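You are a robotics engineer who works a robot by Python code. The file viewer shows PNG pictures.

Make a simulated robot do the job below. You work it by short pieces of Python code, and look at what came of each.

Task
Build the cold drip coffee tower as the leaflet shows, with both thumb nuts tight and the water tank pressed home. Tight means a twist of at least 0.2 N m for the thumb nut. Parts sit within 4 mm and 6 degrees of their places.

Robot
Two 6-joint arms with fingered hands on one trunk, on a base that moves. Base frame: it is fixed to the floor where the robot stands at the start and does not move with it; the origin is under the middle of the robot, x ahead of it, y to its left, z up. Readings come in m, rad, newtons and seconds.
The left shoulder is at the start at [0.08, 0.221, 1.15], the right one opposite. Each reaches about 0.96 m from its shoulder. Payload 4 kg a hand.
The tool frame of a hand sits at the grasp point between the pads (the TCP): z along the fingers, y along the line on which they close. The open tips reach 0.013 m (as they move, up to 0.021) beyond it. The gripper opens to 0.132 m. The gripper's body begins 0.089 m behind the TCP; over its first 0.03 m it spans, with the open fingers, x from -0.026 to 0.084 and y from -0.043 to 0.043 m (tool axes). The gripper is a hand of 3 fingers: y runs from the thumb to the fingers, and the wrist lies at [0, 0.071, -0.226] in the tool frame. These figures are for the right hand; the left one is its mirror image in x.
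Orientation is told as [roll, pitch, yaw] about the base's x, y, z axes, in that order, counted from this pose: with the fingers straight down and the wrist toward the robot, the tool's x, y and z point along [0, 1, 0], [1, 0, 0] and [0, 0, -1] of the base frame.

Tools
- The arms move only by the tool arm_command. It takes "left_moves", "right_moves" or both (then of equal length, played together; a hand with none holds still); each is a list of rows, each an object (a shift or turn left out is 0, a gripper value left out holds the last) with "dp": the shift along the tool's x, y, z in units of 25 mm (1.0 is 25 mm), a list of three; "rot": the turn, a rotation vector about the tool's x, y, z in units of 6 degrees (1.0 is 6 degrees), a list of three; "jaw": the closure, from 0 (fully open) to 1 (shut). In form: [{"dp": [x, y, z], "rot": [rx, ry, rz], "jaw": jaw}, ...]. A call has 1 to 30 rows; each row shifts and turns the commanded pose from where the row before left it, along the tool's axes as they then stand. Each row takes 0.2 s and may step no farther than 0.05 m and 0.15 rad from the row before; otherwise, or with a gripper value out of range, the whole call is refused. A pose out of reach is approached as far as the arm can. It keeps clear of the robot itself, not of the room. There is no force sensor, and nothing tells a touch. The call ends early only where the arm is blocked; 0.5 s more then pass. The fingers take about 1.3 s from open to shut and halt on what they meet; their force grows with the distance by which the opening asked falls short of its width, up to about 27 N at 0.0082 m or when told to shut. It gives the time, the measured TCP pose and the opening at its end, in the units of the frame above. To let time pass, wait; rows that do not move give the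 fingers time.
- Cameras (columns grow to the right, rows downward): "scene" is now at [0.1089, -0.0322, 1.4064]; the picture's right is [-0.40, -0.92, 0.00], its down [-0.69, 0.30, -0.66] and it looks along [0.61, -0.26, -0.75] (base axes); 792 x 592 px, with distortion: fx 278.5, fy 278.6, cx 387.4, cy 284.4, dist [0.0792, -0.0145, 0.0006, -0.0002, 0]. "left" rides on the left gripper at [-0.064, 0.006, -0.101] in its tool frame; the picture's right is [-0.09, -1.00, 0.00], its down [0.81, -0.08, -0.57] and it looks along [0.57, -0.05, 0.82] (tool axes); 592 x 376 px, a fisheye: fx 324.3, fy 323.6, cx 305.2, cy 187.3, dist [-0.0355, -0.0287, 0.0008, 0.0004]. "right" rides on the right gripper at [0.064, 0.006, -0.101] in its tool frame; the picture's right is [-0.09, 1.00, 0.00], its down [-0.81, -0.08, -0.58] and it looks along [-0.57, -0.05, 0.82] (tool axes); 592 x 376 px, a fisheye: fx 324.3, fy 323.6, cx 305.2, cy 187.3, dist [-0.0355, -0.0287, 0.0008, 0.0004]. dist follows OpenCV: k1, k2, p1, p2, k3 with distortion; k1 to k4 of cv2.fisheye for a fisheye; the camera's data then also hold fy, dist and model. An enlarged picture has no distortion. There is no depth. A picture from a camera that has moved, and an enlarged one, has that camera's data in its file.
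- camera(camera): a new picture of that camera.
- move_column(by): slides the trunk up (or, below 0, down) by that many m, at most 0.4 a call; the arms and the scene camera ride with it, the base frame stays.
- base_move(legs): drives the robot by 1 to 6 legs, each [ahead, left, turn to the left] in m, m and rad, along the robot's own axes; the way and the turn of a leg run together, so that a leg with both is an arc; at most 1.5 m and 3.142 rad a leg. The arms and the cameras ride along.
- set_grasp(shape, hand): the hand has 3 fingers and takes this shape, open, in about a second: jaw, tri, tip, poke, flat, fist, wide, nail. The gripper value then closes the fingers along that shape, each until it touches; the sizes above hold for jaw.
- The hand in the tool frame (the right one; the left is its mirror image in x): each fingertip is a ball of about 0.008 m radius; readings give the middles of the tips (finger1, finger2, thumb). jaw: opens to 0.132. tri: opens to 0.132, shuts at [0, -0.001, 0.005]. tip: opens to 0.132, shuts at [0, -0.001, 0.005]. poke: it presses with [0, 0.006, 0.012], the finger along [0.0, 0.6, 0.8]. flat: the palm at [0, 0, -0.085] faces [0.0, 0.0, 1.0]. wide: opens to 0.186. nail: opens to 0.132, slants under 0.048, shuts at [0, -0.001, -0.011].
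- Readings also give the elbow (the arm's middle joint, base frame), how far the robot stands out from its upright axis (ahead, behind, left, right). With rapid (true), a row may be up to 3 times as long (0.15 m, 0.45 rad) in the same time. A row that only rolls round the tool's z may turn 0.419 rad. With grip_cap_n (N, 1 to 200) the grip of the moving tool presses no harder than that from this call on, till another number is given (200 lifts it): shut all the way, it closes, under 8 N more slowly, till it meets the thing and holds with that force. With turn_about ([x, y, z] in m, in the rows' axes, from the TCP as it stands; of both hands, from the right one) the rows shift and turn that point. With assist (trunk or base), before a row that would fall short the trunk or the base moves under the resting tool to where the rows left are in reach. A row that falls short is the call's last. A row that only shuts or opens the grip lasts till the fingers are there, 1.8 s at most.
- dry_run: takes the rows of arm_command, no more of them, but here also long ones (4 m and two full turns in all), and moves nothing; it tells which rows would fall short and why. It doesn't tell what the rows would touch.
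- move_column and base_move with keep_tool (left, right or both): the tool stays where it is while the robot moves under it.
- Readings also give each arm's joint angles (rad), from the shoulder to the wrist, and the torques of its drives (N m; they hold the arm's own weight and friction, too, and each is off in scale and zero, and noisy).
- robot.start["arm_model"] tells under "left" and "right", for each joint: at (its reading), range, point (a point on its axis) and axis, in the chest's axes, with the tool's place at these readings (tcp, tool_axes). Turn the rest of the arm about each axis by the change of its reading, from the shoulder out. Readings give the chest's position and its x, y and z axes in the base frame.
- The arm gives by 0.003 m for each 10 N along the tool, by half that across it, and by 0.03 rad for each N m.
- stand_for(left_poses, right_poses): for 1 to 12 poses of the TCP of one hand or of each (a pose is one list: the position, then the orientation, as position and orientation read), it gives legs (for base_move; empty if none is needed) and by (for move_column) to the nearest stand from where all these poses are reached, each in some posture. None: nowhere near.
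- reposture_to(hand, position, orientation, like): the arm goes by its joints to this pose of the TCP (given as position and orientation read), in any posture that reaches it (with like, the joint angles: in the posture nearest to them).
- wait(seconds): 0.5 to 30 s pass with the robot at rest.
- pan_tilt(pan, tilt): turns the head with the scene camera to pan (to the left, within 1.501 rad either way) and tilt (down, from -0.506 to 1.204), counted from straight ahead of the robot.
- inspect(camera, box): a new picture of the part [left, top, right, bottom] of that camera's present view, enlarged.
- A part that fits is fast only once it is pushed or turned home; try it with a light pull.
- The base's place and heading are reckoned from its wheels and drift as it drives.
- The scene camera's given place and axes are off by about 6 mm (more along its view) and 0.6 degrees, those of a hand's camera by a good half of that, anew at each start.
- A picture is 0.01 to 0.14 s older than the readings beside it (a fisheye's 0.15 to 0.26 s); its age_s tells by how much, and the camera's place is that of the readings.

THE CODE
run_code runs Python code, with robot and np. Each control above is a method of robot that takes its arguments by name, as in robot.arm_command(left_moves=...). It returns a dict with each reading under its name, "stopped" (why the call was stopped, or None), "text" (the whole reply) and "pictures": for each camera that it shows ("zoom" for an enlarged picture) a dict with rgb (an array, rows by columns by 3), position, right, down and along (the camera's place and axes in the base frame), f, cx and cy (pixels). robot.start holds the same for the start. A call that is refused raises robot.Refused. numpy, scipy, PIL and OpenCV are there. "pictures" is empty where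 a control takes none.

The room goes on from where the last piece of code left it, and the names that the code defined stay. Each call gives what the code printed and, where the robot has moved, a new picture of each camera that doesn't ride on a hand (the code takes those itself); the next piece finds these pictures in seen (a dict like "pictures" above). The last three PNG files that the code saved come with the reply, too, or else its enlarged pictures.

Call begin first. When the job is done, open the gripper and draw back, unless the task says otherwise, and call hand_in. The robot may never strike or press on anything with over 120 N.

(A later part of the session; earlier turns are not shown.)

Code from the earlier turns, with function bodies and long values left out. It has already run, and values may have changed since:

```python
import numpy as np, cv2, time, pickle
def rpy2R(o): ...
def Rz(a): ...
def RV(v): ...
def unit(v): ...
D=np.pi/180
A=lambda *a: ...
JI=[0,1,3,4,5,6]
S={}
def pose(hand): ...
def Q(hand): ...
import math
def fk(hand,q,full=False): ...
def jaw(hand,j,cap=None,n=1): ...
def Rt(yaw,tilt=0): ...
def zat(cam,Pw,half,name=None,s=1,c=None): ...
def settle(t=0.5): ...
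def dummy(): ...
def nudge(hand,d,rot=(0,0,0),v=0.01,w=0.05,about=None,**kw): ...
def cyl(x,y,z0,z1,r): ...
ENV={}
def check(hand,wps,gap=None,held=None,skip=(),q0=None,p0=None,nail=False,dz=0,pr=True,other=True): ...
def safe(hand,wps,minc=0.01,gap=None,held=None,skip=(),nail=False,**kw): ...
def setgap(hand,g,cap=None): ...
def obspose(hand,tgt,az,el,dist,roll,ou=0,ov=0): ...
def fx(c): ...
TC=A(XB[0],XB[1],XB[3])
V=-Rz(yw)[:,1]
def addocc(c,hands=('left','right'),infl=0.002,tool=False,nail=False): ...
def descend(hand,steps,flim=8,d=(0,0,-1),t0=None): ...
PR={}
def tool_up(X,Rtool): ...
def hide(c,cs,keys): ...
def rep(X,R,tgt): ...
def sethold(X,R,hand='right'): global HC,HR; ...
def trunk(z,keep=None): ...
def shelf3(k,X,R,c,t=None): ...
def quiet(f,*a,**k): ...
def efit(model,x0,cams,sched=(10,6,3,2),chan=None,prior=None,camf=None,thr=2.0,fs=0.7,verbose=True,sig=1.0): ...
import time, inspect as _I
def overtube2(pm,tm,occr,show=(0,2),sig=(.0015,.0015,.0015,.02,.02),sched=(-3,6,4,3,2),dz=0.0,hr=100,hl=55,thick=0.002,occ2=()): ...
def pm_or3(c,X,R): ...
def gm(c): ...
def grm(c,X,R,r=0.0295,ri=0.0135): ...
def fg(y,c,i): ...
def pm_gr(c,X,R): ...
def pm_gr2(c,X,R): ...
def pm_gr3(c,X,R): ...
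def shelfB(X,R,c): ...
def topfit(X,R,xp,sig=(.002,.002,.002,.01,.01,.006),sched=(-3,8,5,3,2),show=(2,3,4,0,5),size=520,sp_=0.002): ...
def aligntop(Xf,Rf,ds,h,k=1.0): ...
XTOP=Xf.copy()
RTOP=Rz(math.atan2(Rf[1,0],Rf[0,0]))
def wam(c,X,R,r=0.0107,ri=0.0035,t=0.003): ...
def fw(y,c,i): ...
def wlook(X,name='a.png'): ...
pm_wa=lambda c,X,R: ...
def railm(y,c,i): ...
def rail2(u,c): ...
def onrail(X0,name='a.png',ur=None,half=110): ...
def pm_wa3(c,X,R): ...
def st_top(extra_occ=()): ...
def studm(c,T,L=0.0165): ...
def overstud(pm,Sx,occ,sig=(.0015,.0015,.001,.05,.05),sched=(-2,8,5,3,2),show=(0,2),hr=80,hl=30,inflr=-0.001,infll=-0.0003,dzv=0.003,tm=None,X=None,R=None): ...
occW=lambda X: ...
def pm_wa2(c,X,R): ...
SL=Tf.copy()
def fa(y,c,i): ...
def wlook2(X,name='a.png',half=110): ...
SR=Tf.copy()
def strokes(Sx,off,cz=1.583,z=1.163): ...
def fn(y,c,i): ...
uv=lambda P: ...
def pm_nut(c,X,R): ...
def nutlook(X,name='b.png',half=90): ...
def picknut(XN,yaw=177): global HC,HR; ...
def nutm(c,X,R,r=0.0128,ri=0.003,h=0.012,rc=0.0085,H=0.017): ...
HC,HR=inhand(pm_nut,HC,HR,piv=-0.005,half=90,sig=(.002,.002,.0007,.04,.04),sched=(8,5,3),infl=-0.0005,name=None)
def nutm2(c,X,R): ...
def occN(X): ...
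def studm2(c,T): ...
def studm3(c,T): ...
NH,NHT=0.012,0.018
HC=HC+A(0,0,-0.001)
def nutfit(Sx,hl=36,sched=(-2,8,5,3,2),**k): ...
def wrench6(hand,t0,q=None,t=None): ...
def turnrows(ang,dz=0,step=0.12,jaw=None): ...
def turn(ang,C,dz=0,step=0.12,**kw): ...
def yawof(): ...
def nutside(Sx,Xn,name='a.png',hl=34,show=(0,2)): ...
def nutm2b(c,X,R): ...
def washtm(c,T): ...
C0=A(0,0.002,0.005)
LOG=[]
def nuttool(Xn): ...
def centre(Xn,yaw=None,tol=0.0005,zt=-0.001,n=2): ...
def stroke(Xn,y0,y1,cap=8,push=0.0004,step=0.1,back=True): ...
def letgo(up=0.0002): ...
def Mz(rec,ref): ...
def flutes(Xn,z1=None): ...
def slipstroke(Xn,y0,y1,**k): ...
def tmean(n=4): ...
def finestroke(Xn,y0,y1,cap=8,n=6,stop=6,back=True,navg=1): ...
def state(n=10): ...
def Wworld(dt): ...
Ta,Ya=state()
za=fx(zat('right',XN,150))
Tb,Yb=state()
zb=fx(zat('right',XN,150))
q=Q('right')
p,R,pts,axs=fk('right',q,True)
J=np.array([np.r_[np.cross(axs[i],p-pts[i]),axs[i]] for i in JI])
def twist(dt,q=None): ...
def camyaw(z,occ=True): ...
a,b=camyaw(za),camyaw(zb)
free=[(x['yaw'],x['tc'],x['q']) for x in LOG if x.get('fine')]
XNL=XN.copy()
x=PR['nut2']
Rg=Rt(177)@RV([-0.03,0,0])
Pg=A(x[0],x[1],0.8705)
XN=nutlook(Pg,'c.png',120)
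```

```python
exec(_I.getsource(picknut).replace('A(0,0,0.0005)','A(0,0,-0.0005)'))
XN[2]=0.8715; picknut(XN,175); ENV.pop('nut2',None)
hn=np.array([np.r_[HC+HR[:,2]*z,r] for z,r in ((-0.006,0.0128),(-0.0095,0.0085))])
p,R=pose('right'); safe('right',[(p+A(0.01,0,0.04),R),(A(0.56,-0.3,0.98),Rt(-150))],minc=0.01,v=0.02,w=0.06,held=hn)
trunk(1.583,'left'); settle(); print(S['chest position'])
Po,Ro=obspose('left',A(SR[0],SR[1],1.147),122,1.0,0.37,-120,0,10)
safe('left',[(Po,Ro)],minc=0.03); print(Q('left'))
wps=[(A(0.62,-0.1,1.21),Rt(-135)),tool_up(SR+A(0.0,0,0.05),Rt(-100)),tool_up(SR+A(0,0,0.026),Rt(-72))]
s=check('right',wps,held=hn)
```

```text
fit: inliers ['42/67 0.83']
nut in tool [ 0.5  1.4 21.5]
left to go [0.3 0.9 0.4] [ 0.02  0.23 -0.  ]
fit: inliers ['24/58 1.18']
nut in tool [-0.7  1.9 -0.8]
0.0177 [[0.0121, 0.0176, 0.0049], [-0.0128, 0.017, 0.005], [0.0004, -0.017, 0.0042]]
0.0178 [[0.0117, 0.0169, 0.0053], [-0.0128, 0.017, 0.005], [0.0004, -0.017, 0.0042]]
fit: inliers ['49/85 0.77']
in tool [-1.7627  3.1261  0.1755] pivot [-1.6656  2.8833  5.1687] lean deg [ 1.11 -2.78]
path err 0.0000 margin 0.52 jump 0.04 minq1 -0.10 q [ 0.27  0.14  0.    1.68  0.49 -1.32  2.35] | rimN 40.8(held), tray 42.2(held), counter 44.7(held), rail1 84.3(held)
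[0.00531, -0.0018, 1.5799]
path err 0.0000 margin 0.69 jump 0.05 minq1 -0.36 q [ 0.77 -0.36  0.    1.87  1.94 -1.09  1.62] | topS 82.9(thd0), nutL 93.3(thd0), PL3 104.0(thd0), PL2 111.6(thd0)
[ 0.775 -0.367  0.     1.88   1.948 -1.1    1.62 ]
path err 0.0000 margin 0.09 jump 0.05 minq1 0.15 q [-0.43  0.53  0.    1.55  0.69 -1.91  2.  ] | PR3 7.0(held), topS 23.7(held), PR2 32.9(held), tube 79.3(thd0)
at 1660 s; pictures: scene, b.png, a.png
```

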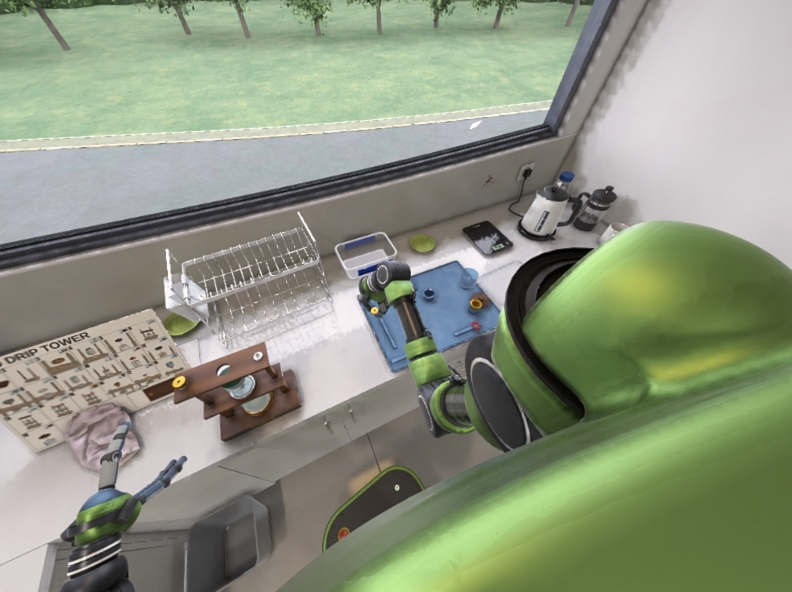

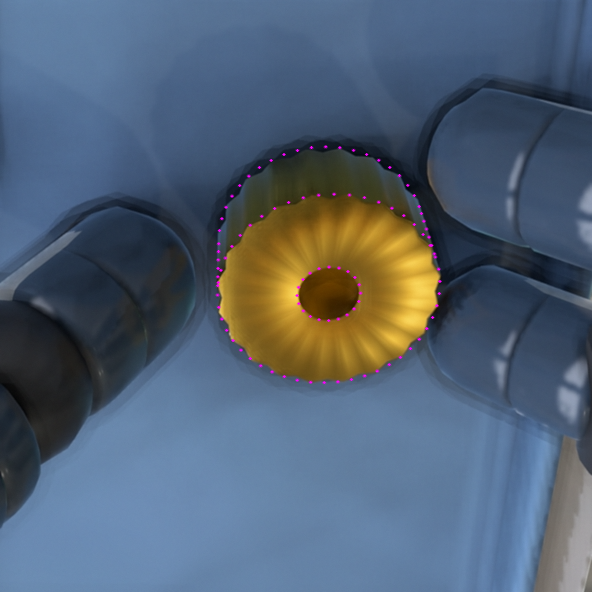

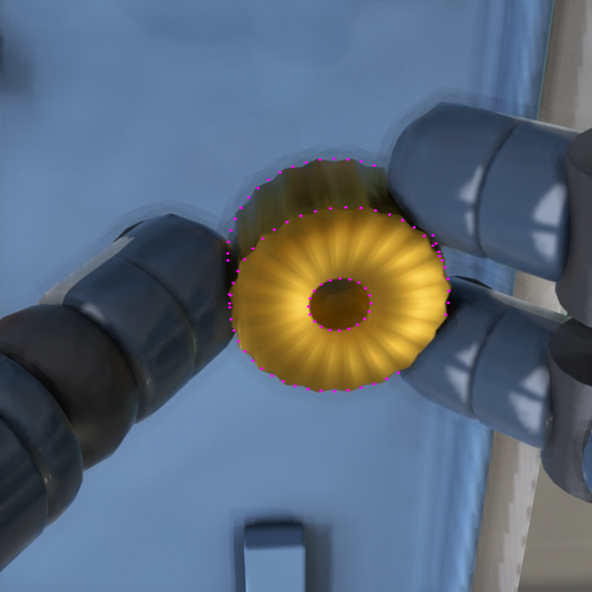

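```python
wps=[(A(0.62,-0.1,1.21),Rt(-135)),tool_up(SR+A(0.0,0,0.05),Rt(-115)),tool_up(SR+A(0,0,0.026),Rt(-112))]
safe('right',wps[:2],minc=0.012,v=0.02,w=0.06,held=hn); safe('right',wps[2:],minc=0.004,v=0.008,w=0.06,held=hn); settle()
def nutfit2(Sx,hl=26,sched=(-3,-2,8,5,3,2),dzv=0.008):
    Xf,Rf,Tf=overstud(nutm2b,Sx,occN,sig=(.002,.002,.0015,.03,.03),sched=sched,hr=90,hl=hl,dzv=dzv,tm=lambda c,T:studm3(c,T)+washtm(c,T)[:1]); sethold(Xf,Rf); print('in hand',HC*1000,-HR[:2,2]/D); print('bottom',end=' '); rep(Xf-Rf[:,2]*NHT,Rf,Tf); print('top z %.4f'%Xf[2]); return Xf,Rf,Tf
Xf,Rf,Tf=nutfit2(SR)
```

```text
path err 0.0000 margin 0.34 jump 0.04 minq1 0.15 q [-0.47  0.47  0.    1.73  0.4  -1.66  2.63] | PR3 31.0(held), topS 47.7(held), PR2 56.9(held), tube 101.3(thd0)
path err 0.0000 margin 0.36 jump 0.03 minq1 0.44 q [-0.46  0.44  0.    1.7   0.43 -1.63  2.56] | PR3 7.0(held), topS 23.7(held), PR2 32.9(held), tube 79.3(thd0)
fit: inliers ['74/109 0.52', '131/138 0.25', '144/170 0.39', '358/402 0.39']
cams [[-0.1, -0.9, 0.7], [-0.8, 0.8, 0.3]] target u,v -85.33 -0.10 z 1.1562
off u,v,z mm [ 0.42  1.73 24.8 ] lean toward u,v deg [2.21 0.93]
in hand [-1.2975  2.9634 -0.4803] [ 0.655  -0.5649]
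bottom off u,v,z mm [-0.27  1.44  6.81] lean toward u,v deg [2.21 0.93]
top z 1.1810
at 1668 s; pictures: scene, a.png
```

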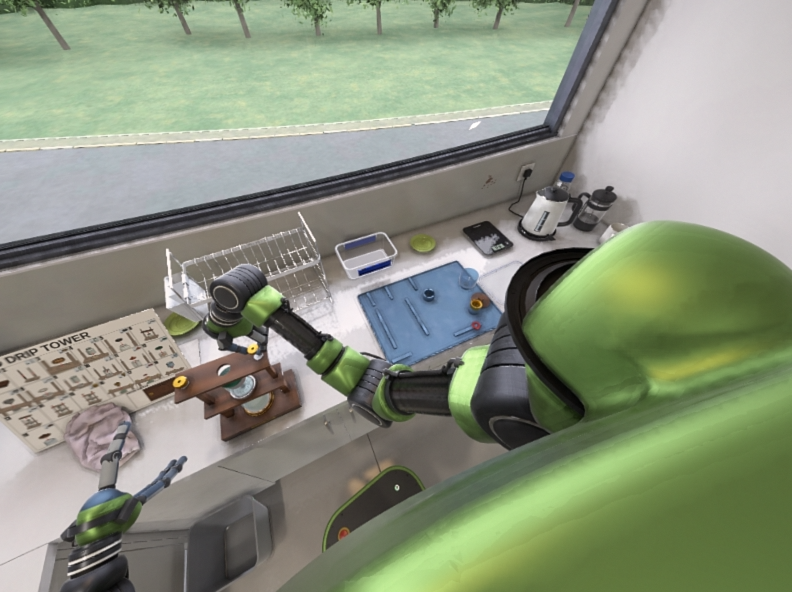

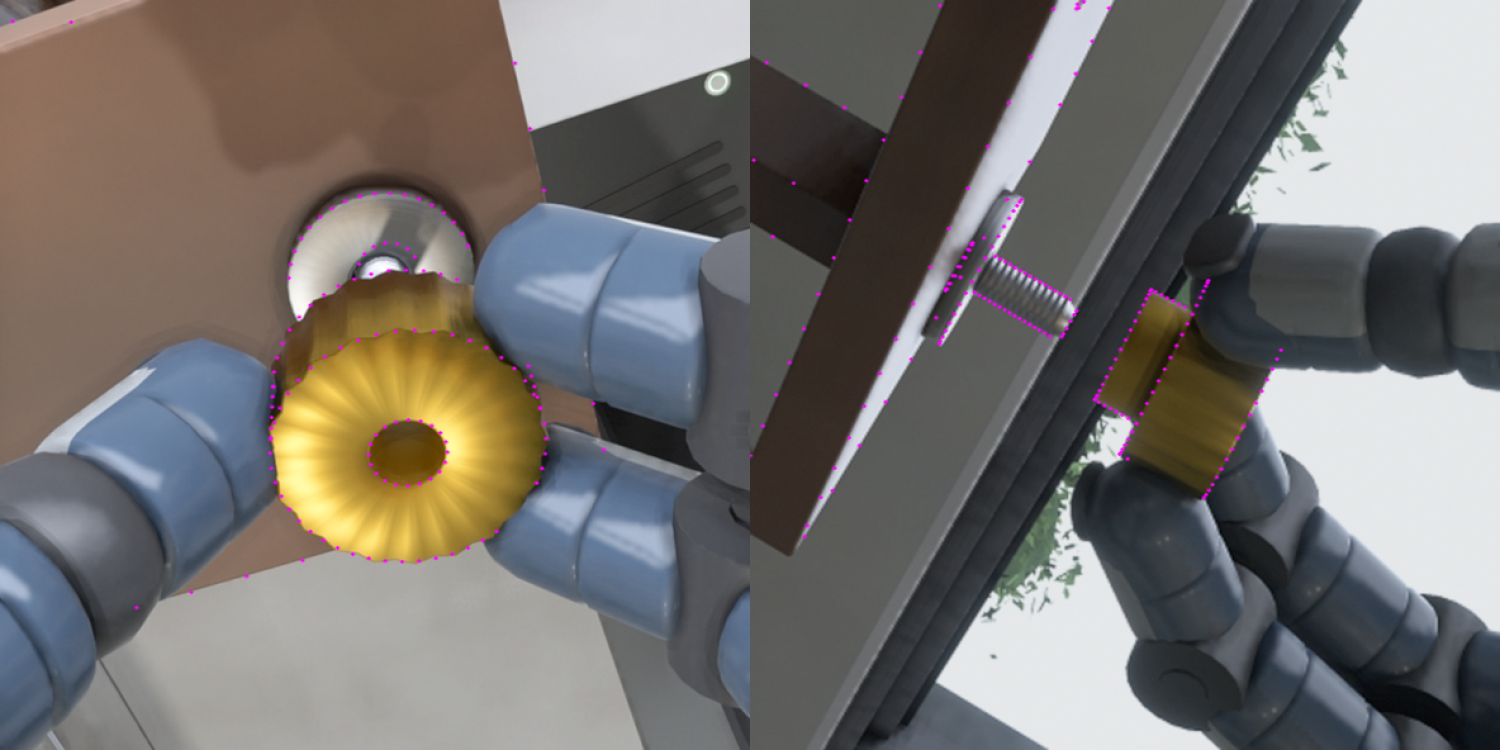

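```python
SR=Tf.copy(); Xb=Xf-Rf[:,2]*NHT; d=Tf+A(0,0,0.002)-Xb
nudge('right',d,np.cross(Rf[:,2],[0,0,1])*0.8,v=0.002,w=0.02,about=Xb); settle()
Xf,Rf,Tf=nutfit2(SR,sched=(-2,8,5,3,2))
```

```text
fit: inliers ['77/114 0.56', '134/142 0.32', '144/172 0.43', '347/399 0.39']
cams [[0.2, -0.8, 1.0], [-0.8, 0.8, 0.3]] target u,v -85.43 -0.07 z 1.1562
off u,v,z mm [-0.04  0.24 19.59] lean toward u,v deg [0.48 0.17]
in hand [-1.0605  2.6422 -0.7805] [ 0.8007 -0.4657]
bottom off u,v,z mm [-0.19  0.18  1.59] lean toward u,v deg [0.48 0.17]
top z 1.1758
at 1669 s; pictures: scene, a.png
```

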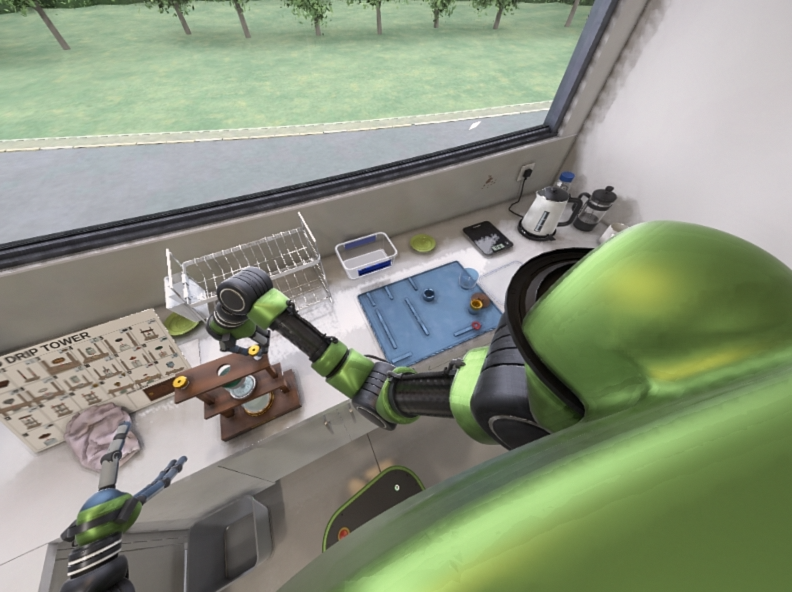

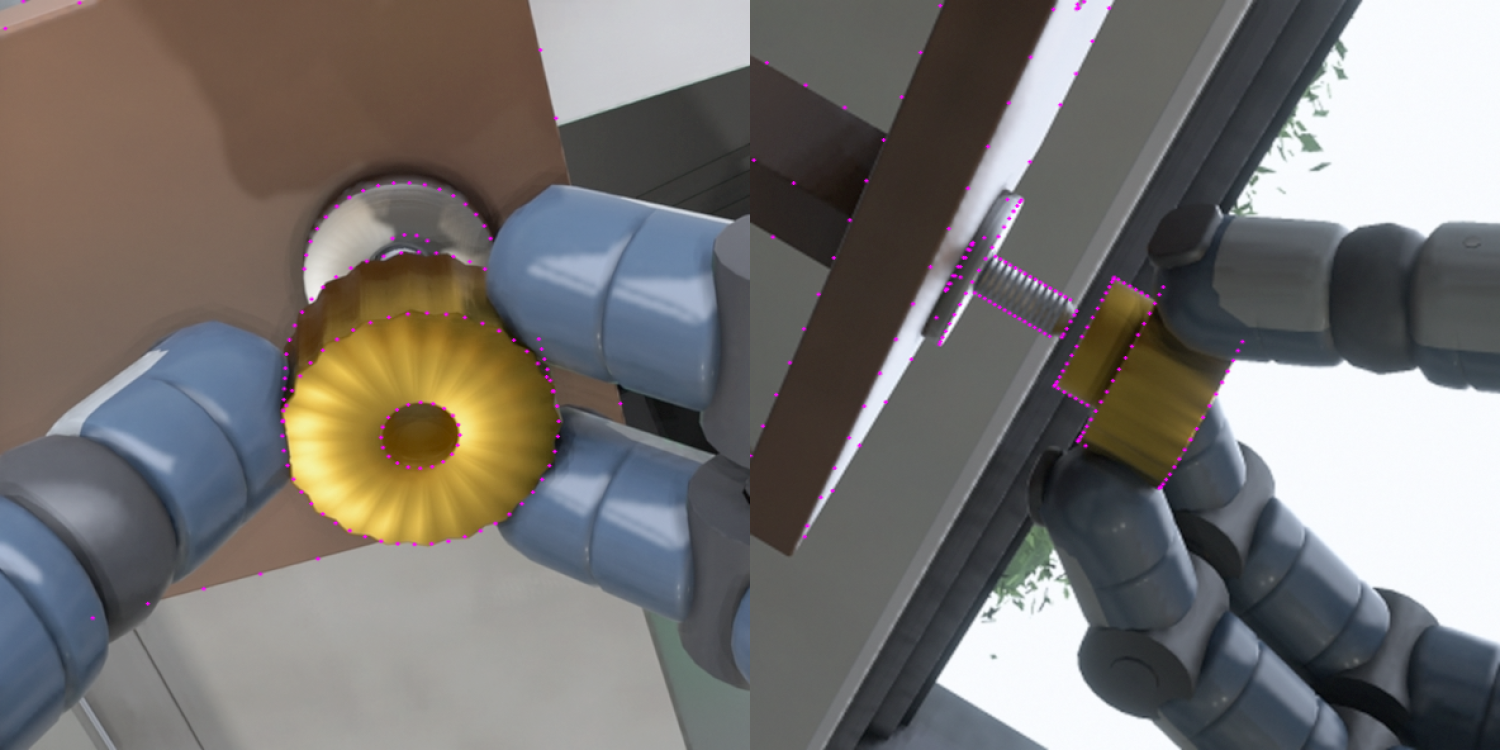

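```python
t0=np.array(S['right_joint torques'])
tot,F=descend('right',[0.002,0.002,0.002,0.002,0.002,0.001,0.001,0.001,0.001,0.001],flim=2.2,t0=t0)
Xf,Rf,Tf=nutfit2(SR,sched=(-2,8,5,3,2),dzv=0.0)
```

```text
cmd 2.0 moved [-1.1 -0.6 -3. ] F [ 0.5  0.3 -1.1] gap 0.0178
cmd 4.0 moved [-1.   0.2 -2.7] F [ 0.5  0.4 -1.1] gap 0.0175
cmd 6.0 moved [-0.6  0.3 -5.8] F [ 0.4  0.1 -0.9] gap 0.0175
cmd 8.0 moved [-0.6  0.6 -8.7] F [ 0.4  0.3 -1.1] gap 0.0175
cmd 10.0 moved [-1.5 -0.1 -9.6] F [ 0.7  0.2 -1.2] gap 0.0175
cmd 11.0 moved [  0.2  -0.3 -11. ] F [ 1.3  0.4 -1.3] gap 0.0175
cmd 12.0 moved [  0.2  -0.3 -11.1] F [ 0.6  0.5 -1. ] gap 0.0175
cmd 13.0 moved [ -1.7   0.6 -12.2] F [0.5 0.4 0.4] gap 0.0178
cmd 14.0 moved [ -0.2  -1.5 -13.1] F [-0.   0.6  2.5] gap 0.0179
fit: inliers ['60/98 0.65', '129/141 0.33', '102/145 0.37', '303/365 0.37']
cams [[0.1, -0.3, 1.9], [-1.3, 1.2, 0.3]] target u,v -85.28 -0.02 z 1.1562
off u,v,z mm [-0.97  0.33  7.92] lean toward u,v deg [ 0.24 -0.49]
in hand [-1.1722  2.5661 -2.5774] [ 1.2725 -0.6761]
bottom off u,v,z mm [ -1.04   0.48 -10.08] lean toward u,v deg [ 0.24 -0.49]
top z 1.1641
at 1679 s; pictures: scene, a.png
```

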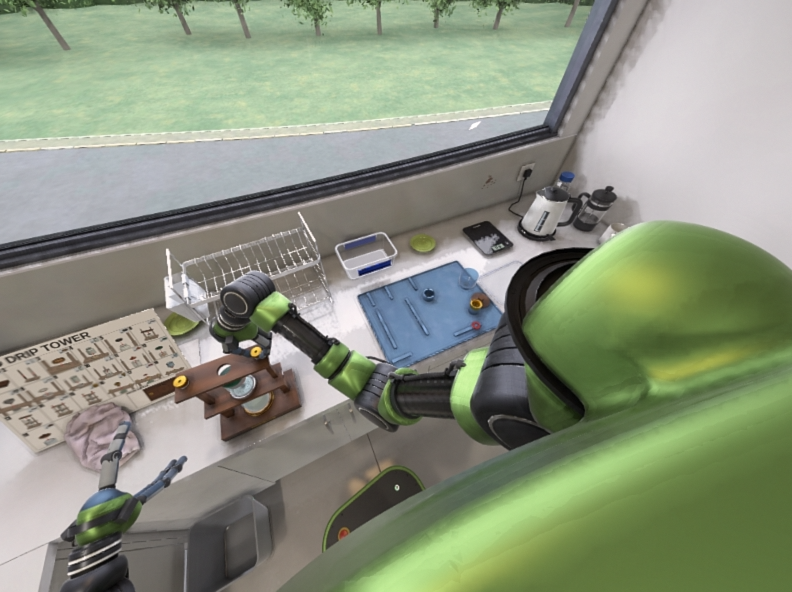

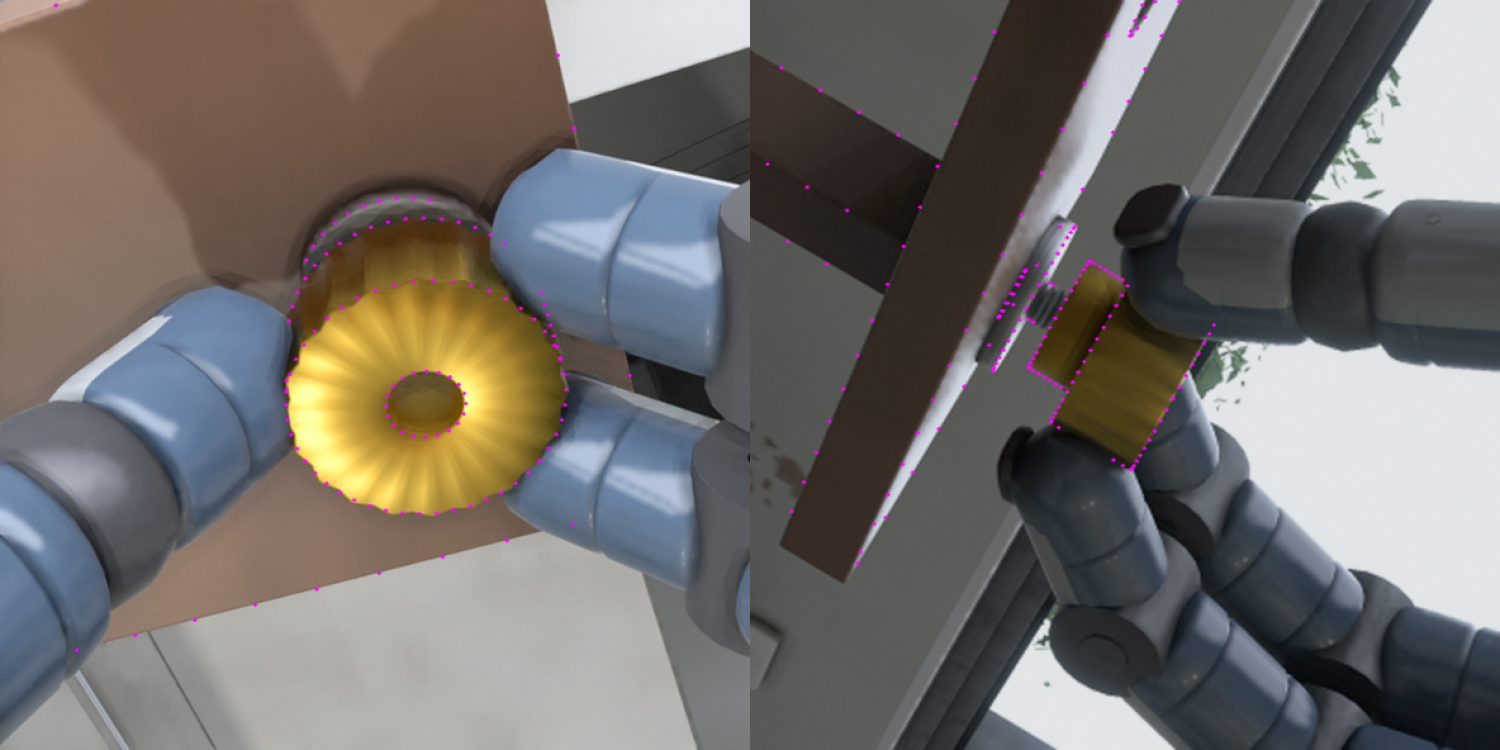

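```python
import time
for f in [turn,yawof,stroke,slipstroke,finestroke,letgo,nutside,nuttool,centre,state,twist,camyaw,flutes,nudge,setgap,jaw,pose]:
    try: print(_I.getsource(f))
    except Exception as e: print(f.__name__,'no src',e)
print(pose('right'),HC,HR,SR,SL,XNL)
```

```text
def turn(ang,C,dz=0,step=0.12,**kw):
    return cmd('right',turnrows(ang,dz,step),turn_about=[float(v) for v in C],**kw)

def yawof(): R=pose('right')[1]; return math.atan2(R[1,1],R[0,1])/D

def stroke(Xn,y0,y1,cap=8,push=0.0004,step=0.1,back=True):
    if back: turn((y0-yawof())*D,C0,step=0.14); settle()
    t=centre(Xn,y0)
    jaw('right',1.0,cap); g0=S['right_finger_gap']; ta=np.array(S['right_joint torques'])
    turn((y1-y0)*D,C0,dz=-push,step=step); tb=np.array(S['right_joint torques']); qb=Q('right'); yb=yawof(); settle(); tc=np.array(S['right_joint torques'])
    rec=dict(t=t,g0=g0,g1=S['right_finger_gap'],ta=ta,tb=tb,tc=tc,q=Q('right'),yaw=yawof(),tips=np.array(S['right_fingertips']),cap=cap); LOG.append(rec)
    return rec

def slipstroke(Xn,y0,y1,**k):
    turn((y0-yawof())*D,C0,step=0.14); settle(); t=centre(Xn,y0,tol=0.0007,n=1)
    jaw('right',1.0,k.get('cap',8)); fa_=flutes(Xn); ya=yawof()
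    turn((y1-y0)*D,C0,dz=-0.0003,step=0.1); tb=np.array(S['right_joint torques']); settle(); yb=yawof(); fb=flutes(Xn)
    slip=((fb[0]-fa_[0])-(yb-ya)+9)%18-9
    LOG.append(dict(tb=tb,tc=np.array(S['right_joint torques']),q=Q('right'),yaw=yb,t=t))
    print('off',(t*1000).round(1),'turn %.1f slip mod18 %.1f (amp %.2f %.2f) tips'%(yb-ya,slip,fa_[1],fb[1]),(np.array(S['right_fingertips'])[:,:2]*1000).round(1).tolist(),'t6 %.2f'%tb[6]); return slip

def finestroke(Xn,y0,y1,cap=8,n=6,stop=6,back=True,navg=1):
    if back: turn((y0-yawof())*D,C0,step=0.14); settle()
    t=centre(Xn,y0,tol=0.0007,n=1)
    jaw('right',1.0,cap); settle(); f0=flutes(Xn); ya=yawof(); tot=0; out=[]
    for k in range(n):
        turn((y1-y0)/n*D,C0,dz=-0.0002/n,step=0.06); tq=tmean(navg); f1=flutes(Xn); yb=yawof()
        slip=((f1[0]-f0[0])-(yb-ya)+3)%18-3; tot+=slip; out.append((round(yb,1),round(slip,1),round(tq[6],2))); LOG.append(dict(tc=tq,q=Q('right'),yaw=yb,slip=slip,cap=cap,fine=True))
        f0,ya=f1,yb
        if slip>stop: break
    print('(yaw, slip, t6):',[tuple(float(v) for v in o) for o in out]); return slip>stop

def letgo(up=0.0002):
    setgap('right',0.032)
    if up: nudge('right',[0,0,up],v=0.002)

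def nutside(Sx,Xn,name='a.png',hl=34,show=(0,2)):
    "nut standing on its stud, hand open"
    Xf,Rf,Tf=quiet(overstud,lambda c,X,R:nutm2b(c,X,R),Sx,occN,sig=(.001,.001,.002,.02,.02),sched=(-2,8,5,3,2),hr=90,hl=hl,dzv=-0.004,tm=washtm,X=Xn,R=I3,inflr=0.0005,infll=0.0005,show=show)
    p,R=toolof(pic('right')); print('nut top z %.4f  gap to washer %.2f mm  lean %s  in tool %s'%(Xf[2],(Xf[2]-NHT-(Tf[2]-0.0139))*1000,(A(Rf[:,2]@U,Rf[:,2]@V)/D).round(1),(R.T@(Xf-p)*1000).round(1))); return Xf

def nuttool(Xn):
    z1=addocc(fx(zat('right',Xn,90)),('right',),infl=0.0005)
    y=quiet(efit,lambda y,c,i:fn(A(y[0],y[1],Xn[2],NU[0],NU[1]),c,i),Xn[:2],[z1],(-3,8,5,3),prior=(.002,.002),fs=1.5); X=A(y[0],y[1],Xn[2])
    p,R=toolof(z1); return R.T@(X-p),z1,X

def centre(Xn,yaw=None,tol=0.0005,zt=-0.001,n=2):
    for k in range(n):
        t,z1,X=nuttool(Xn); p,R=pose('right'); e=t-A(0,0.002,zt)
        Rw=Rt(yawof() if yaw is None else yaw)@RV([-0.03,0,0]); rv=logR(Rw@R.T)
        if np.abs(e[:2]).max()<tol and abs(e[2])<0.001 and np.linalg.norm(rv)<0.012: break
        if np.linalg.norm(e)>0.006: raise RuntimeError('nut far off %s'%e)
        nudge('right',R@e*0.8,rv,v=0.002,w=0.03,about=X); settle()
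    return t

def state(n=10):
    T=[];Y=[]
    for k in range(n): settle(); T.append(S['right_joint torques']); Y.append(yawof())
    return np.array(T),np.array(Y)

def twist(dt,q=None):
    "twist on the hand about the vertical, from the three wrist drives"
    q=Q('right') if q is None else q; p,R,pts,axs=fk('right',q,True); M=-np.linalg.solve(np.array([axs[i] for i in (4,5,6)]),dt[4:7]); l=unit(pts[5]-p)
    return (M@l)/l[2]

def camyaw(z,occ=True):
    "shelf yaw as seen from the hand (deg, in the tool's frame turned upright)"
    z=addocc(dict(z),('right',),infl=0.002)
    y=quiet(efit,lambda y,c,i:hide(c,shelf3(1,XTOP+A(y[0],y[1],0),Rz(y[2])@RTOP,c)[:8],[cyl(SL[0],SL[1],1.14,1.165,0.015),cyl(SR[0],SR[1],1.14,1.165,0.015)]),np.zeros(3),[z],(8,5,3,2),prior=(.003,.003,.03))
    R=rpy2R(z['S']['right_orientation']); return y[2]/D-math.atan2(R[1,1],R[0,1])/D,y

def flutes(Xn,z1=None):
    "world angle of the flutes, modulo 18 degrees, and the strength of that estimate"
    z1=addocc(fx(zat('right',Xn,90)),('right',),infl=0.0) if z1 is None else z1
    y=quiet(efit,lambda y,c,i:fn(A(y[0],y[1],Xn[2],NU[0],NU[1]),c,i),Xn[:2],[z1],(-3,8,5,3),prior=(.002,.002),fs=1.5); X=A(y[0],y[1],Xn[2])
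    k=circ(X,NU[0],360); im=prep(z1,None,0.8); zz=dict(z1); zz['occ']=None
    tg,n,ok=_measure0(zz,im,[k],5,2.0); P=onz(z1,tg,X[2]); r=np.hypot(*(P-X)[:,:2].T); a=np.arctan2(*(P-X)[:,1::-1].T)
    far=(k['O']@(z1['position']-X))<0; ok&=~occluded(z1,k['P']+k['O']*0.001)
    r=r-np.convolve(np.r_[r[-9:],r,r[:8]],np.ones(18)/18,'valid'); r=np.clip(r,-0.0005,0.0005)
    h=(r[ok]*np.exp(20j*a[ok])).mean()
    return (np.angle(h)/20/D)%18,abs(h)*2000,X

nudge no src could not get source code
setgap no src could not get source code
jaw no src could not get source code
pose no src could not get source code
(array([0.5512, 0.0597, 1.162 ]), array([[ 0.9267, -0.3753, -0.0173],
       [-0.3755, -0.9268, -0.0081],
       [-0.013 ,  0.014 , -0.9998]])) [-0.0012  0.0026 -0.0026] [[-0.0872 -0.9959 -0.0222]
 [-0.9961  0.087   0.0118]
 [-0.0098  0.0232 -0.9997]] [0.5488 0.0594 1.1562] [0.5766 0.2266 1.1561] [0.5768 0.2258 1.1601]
at 1679 s; pictures: none, as the robot has not moved
```

```python
print(yawof(),C0,Q('right').round(2), S['right_finger_gap'])
CN=HC+HR[:,2]*-0.006
r=turn(-20*D,CN,dz=-0.0002); settle(); print(yawof(),Q('right').round(2),pose('right')[0])
nudge('right',[0,0,0.001],v=0.002); setgap('right',0.032); settle()
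XN=nutside(SR,A(SR[0],SR[1],1.1641),hl=26)
```

```text
-112.04819937357892 [0.    0.002 0.005] [-0.45  0.4   0.    1.71  0.44 -1.57  2.54] 0.0179
-131.8152433055923 [-0.49  0.37  0.    1.76  0.22 -1.47  2.86] [0.5508 0.0588 1.1633]
nut top z 1.1640  gap to washer 3.68 mm  lean [-0.1 -0.4]  in tool [-1.3  1.9 -0.7]
at 1683 s; pictures: scene, a.png
```

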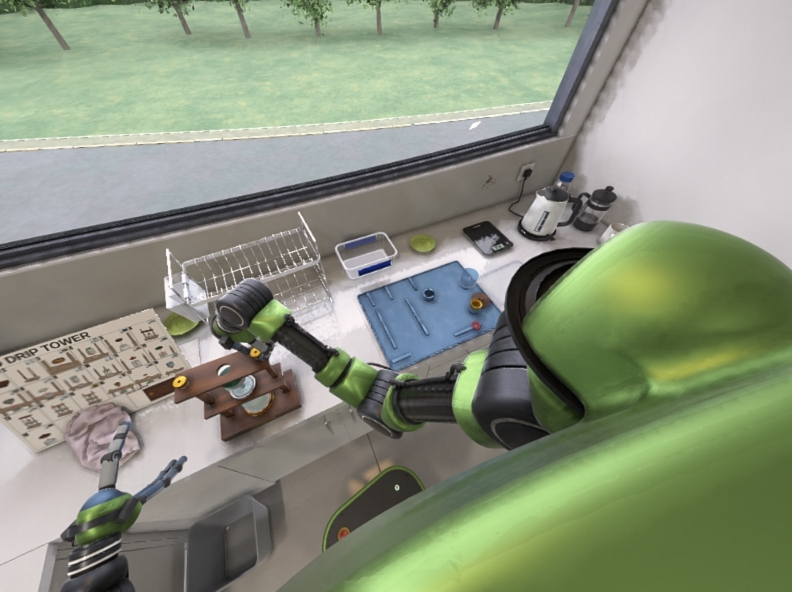

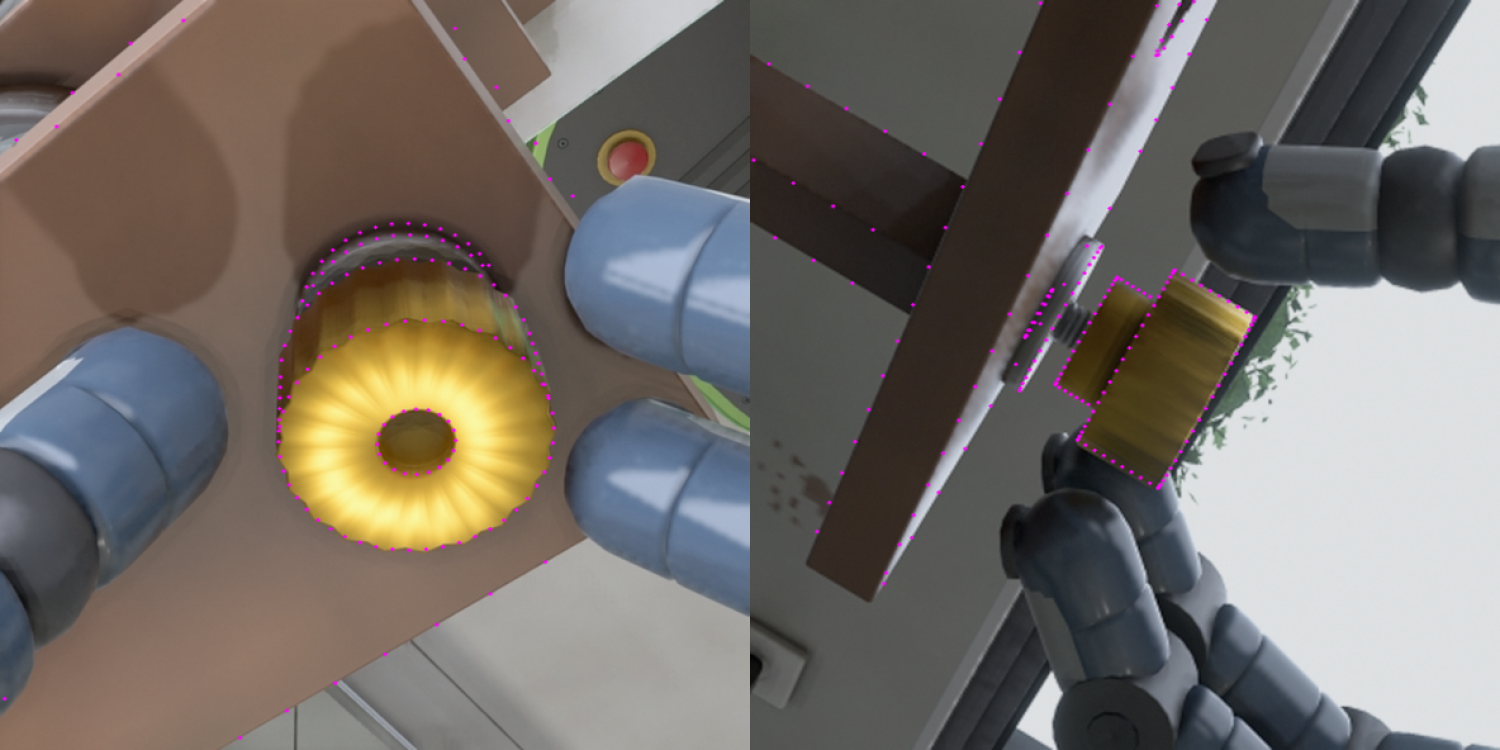

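```python
t0=time.time()
for k in range(2):
    s=slipstroke(XN,-70,-131); print(Q('right').round(2)); letgo(0); XN=XN-A(0,0,0.00017)
    print(time.time()-t0)
XN=nutside(SR,XN,hl=26)
```

```text
off [ 0.3  1.3 -1.1] turn -61.0 slip mod18 3.1 (amp 0.21 0.18) tips [[11.9, 16.3], [-13.0, 16.1], [-0.6, -16.9]] t6 0.02
[-0.5   0.37  0.    1.75  0.22 -1.48  2.84]
26.12628149986267
off [-0.6  3.4 -1.3] turn -60.7 slip mod18 5.4 (amp 0.12 0.23) tips [[12.5, 16.5], [-11.6, 16.0], [0.0, -16.7]] t6 -0.02
[-0.5   0.37  0.    1.75  0.22 -1.49  2.84]
52.24699068069458
nut top z 1.1637  gap to washer 3.41 mm  lean [ 0.  -0.4]  in tool [-1.4  1.7 -0.2]
at 1703 s; pictures: scene, a.png
```

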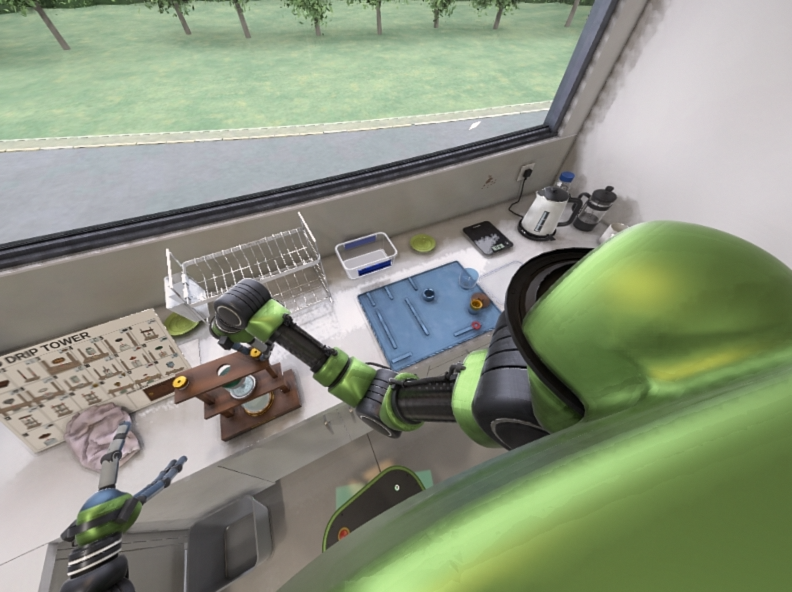

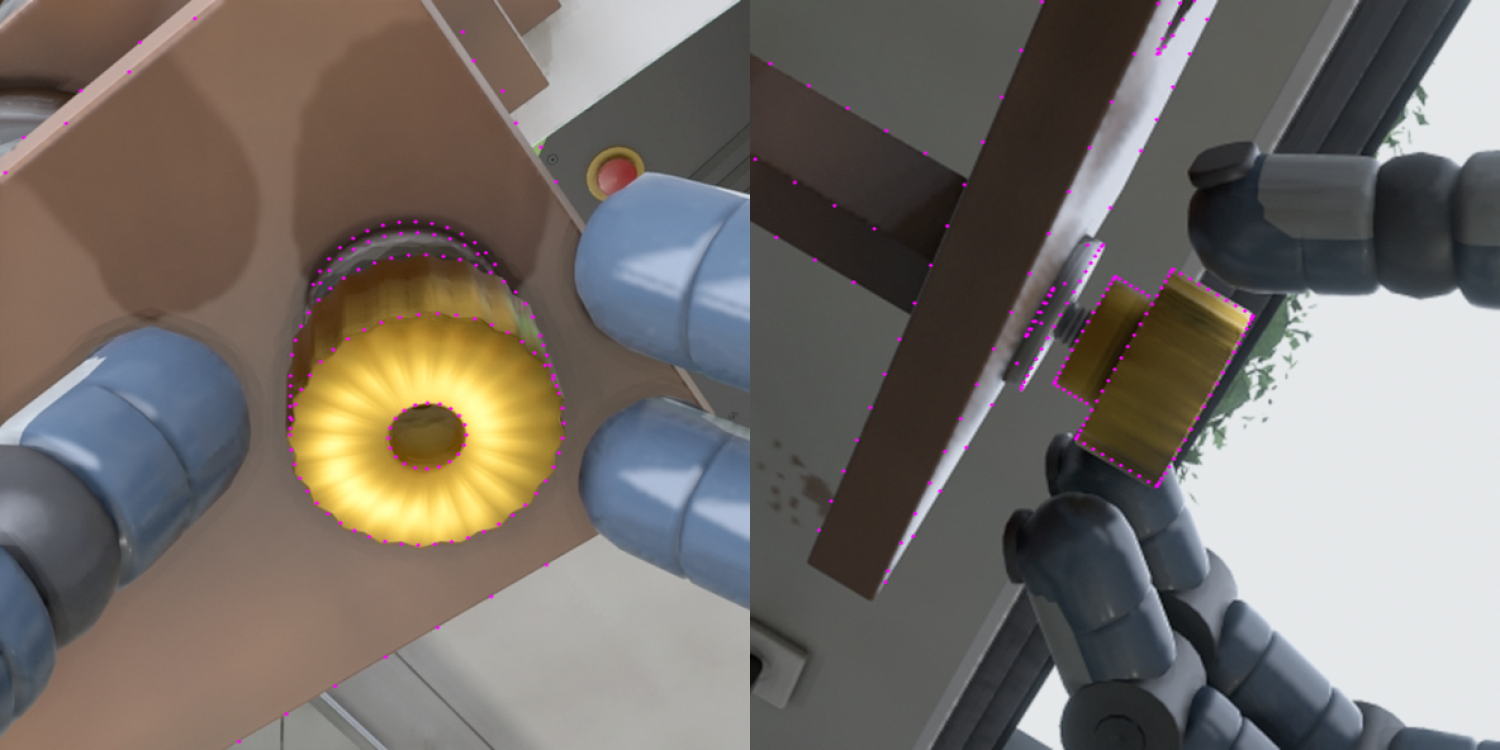

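```python
t0=time.time()
for k in range(6):
    s=slipstroke(XN,-70,-131); letgo(0); XN=XN-A(0,0,0.00016)
print(time.time()-t0)
XN=nutside(SR,XN,hl=26)
```

```text
off [ 0.1  2.6 -0.6] turn -61.0 slip mod18 1.3 (amp 0.16 0.22) tips [[11.4, 16.8], [-12.1, 16.9], [0.5, -16.5]] t6 0.01
off [ 0.9  1.6 -0.4] turn -61.2 slip mod18 1.3 (amp 0.07 0.21) tips [[12.2, 16.8], [-12.2, 17.2], [-0.3, -16.1]] t6 0.02
off [-0.3  3.  -0.7] turn -60.8 slip mod18 4.1 (amp 0.17 0.21) tips [[12.5, 17.3], [-11.9, 15.2], [0.1, -17.4]] t6 0.04
off [-1.3  1.4 -0.1] turn -60.5 slip mod18 0.3 (amp 0.16 0.21) tips [[12.1, 17.5], [-11.9, 14.6], [-0.4, -17.9]] t6 -0.03
off [ 0.5  2.2 -1.1] turn -61.0 slip mod18 0.7 (amp 0.17 0.22) tips [[11.9, 17.7], [-11.8, 15.8], [-0.3, -16.4]] t6 0.02
off [-0.   2.2 -1.1] turn -60.7 slip mod18 3.2 (amp 0.19 0.20) tips [[12.3, 17.2], [-13.0, 15.8], [0.2, -15.8]] t6 0.06
145.1290102005005
nut top z 1.1627  gap to washer 2.34 mm  lean [-0.6 -0.5]  in tool [ 0.4  1.7 -0.3]
at 1756 s; pictures: scene, a.png
```

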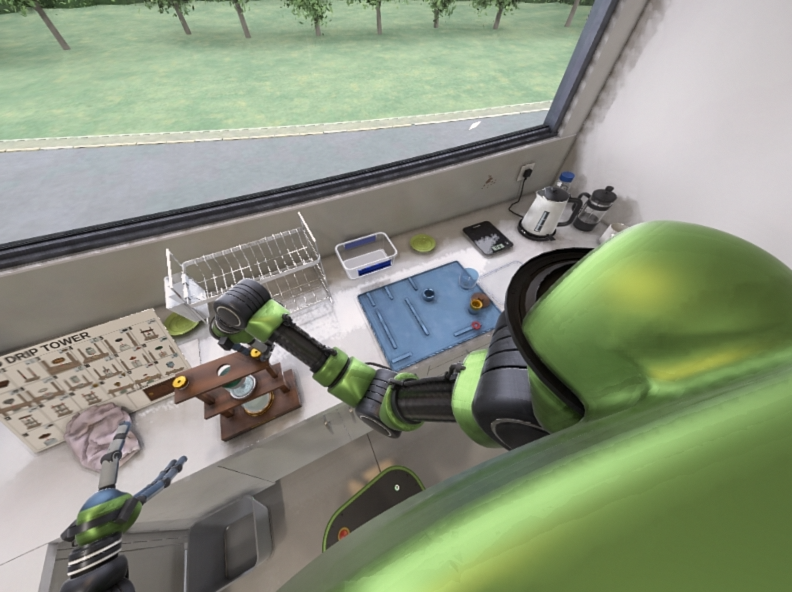

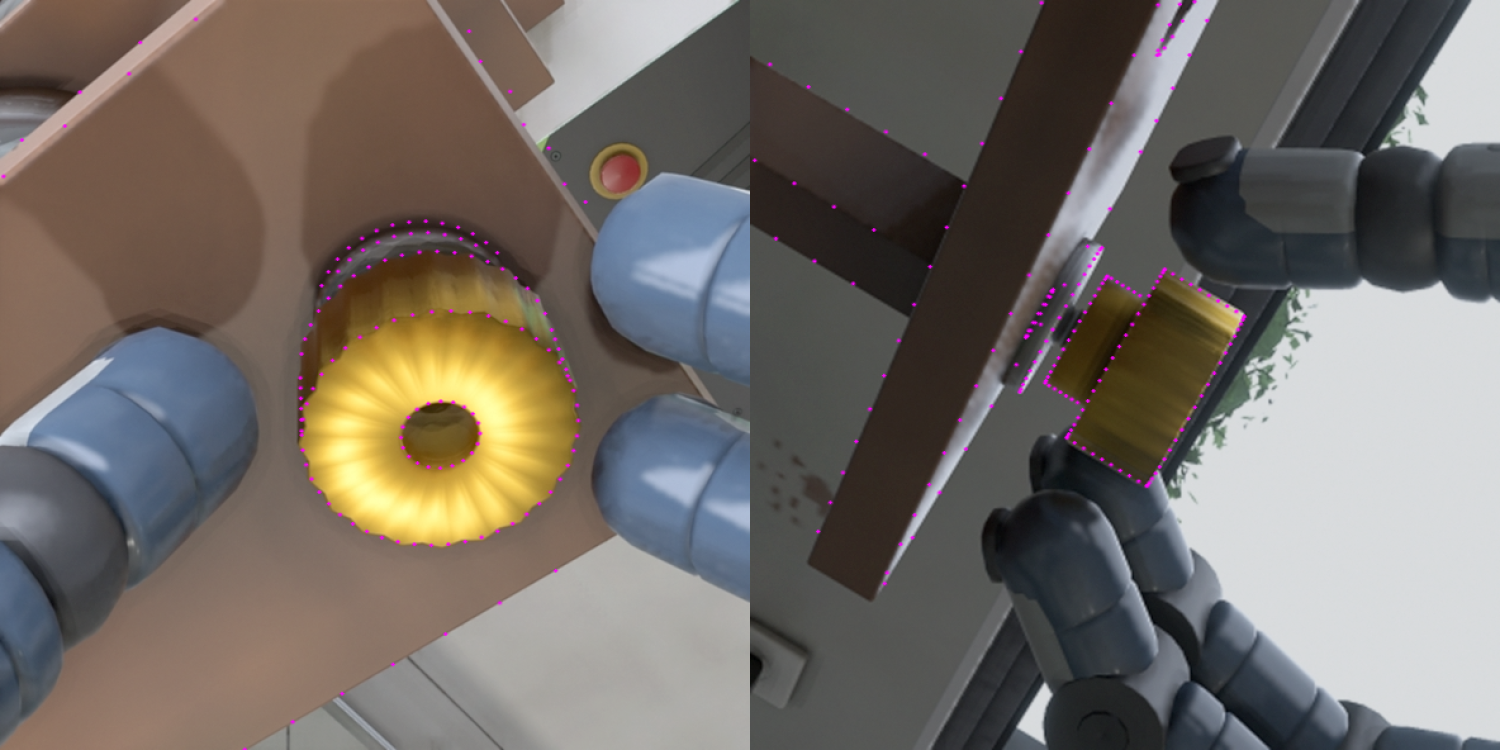

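```python
t0=time.time()
for k in range(8):
    s=slipstroke(XN,-70,-131); letgo(0); XN=XN-A(0,0,0.00016)
print(time.time()-t0)
XN=nutside(SR,XN,hl=26)
```

```text
off [ 0.6  2.5 -1.1] turn -61.0 slip mod18 1.0 (amp 0.20 0.22) tips [[12.6, 17.9], [-12.1, 16.3], [0.0, -17.2]] t6 0.00
off [ 0.3  2.6 -0.3] turn -60.9 slip mod18 0.4 (amp 0.20 0.20) tips [[11.8, 16.7], [-11.8, 15.8], [-0.1, -15.7]] t6 0.03
off [0.1 2.5 0.1] turn -61.2 slip mod18 3.9 (amp 0.16 0.22) tips [[12.4, 16.1], [-12.1, 15.3], [0.4, -18.1]] t6 0.08
off [ 0.6  1.5 -1.3] turn -60.9 slip mod18 0.7 (amp 0.14 0.23) tips [[11.8, 17.3], [-11.7, 15.7], [0.0, -17.4]] t6 0.01
off [ 0.2  1.3 -1.8] turn -61.0 slip mod18 -0.4 (amp 0.10 0.21) tips [[11.7, 15.9], [-12.4, 15.0], [-0.2, -17.1]] t6 0.03
off [-0.5  1.1 -1.2] turn -60.9 slip mod18 2.6 (amp 0.15 0.24) tips [[12.2, 15.9], [-12.1, 14.3], [1.0, -17.2]] t6 0.00
off [ 1.4  2.5 -1.3] turn -60.6 slip mod18 5.4 (amp 0.13 0.22) tips [[11.5, 15.0], [-11.8, 16.5], [0.0, -17.7]] t6 0.07
off [-0.4  2.  -0.1] turn -60.6 slip mod18 -1.2 (amp 0.13 0.19) tips [[12.4, 16.0], [-11.9, 15.7], [-0.8, -17.5]] t6 0.00
209.3161506652832
nut top z 1.1612  gap to washer 0.36 mm  lean [-1.  -0.2]  in tool [-1.4  2.  -0.2]
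at 1825 s; pictures: scene, a.png
```

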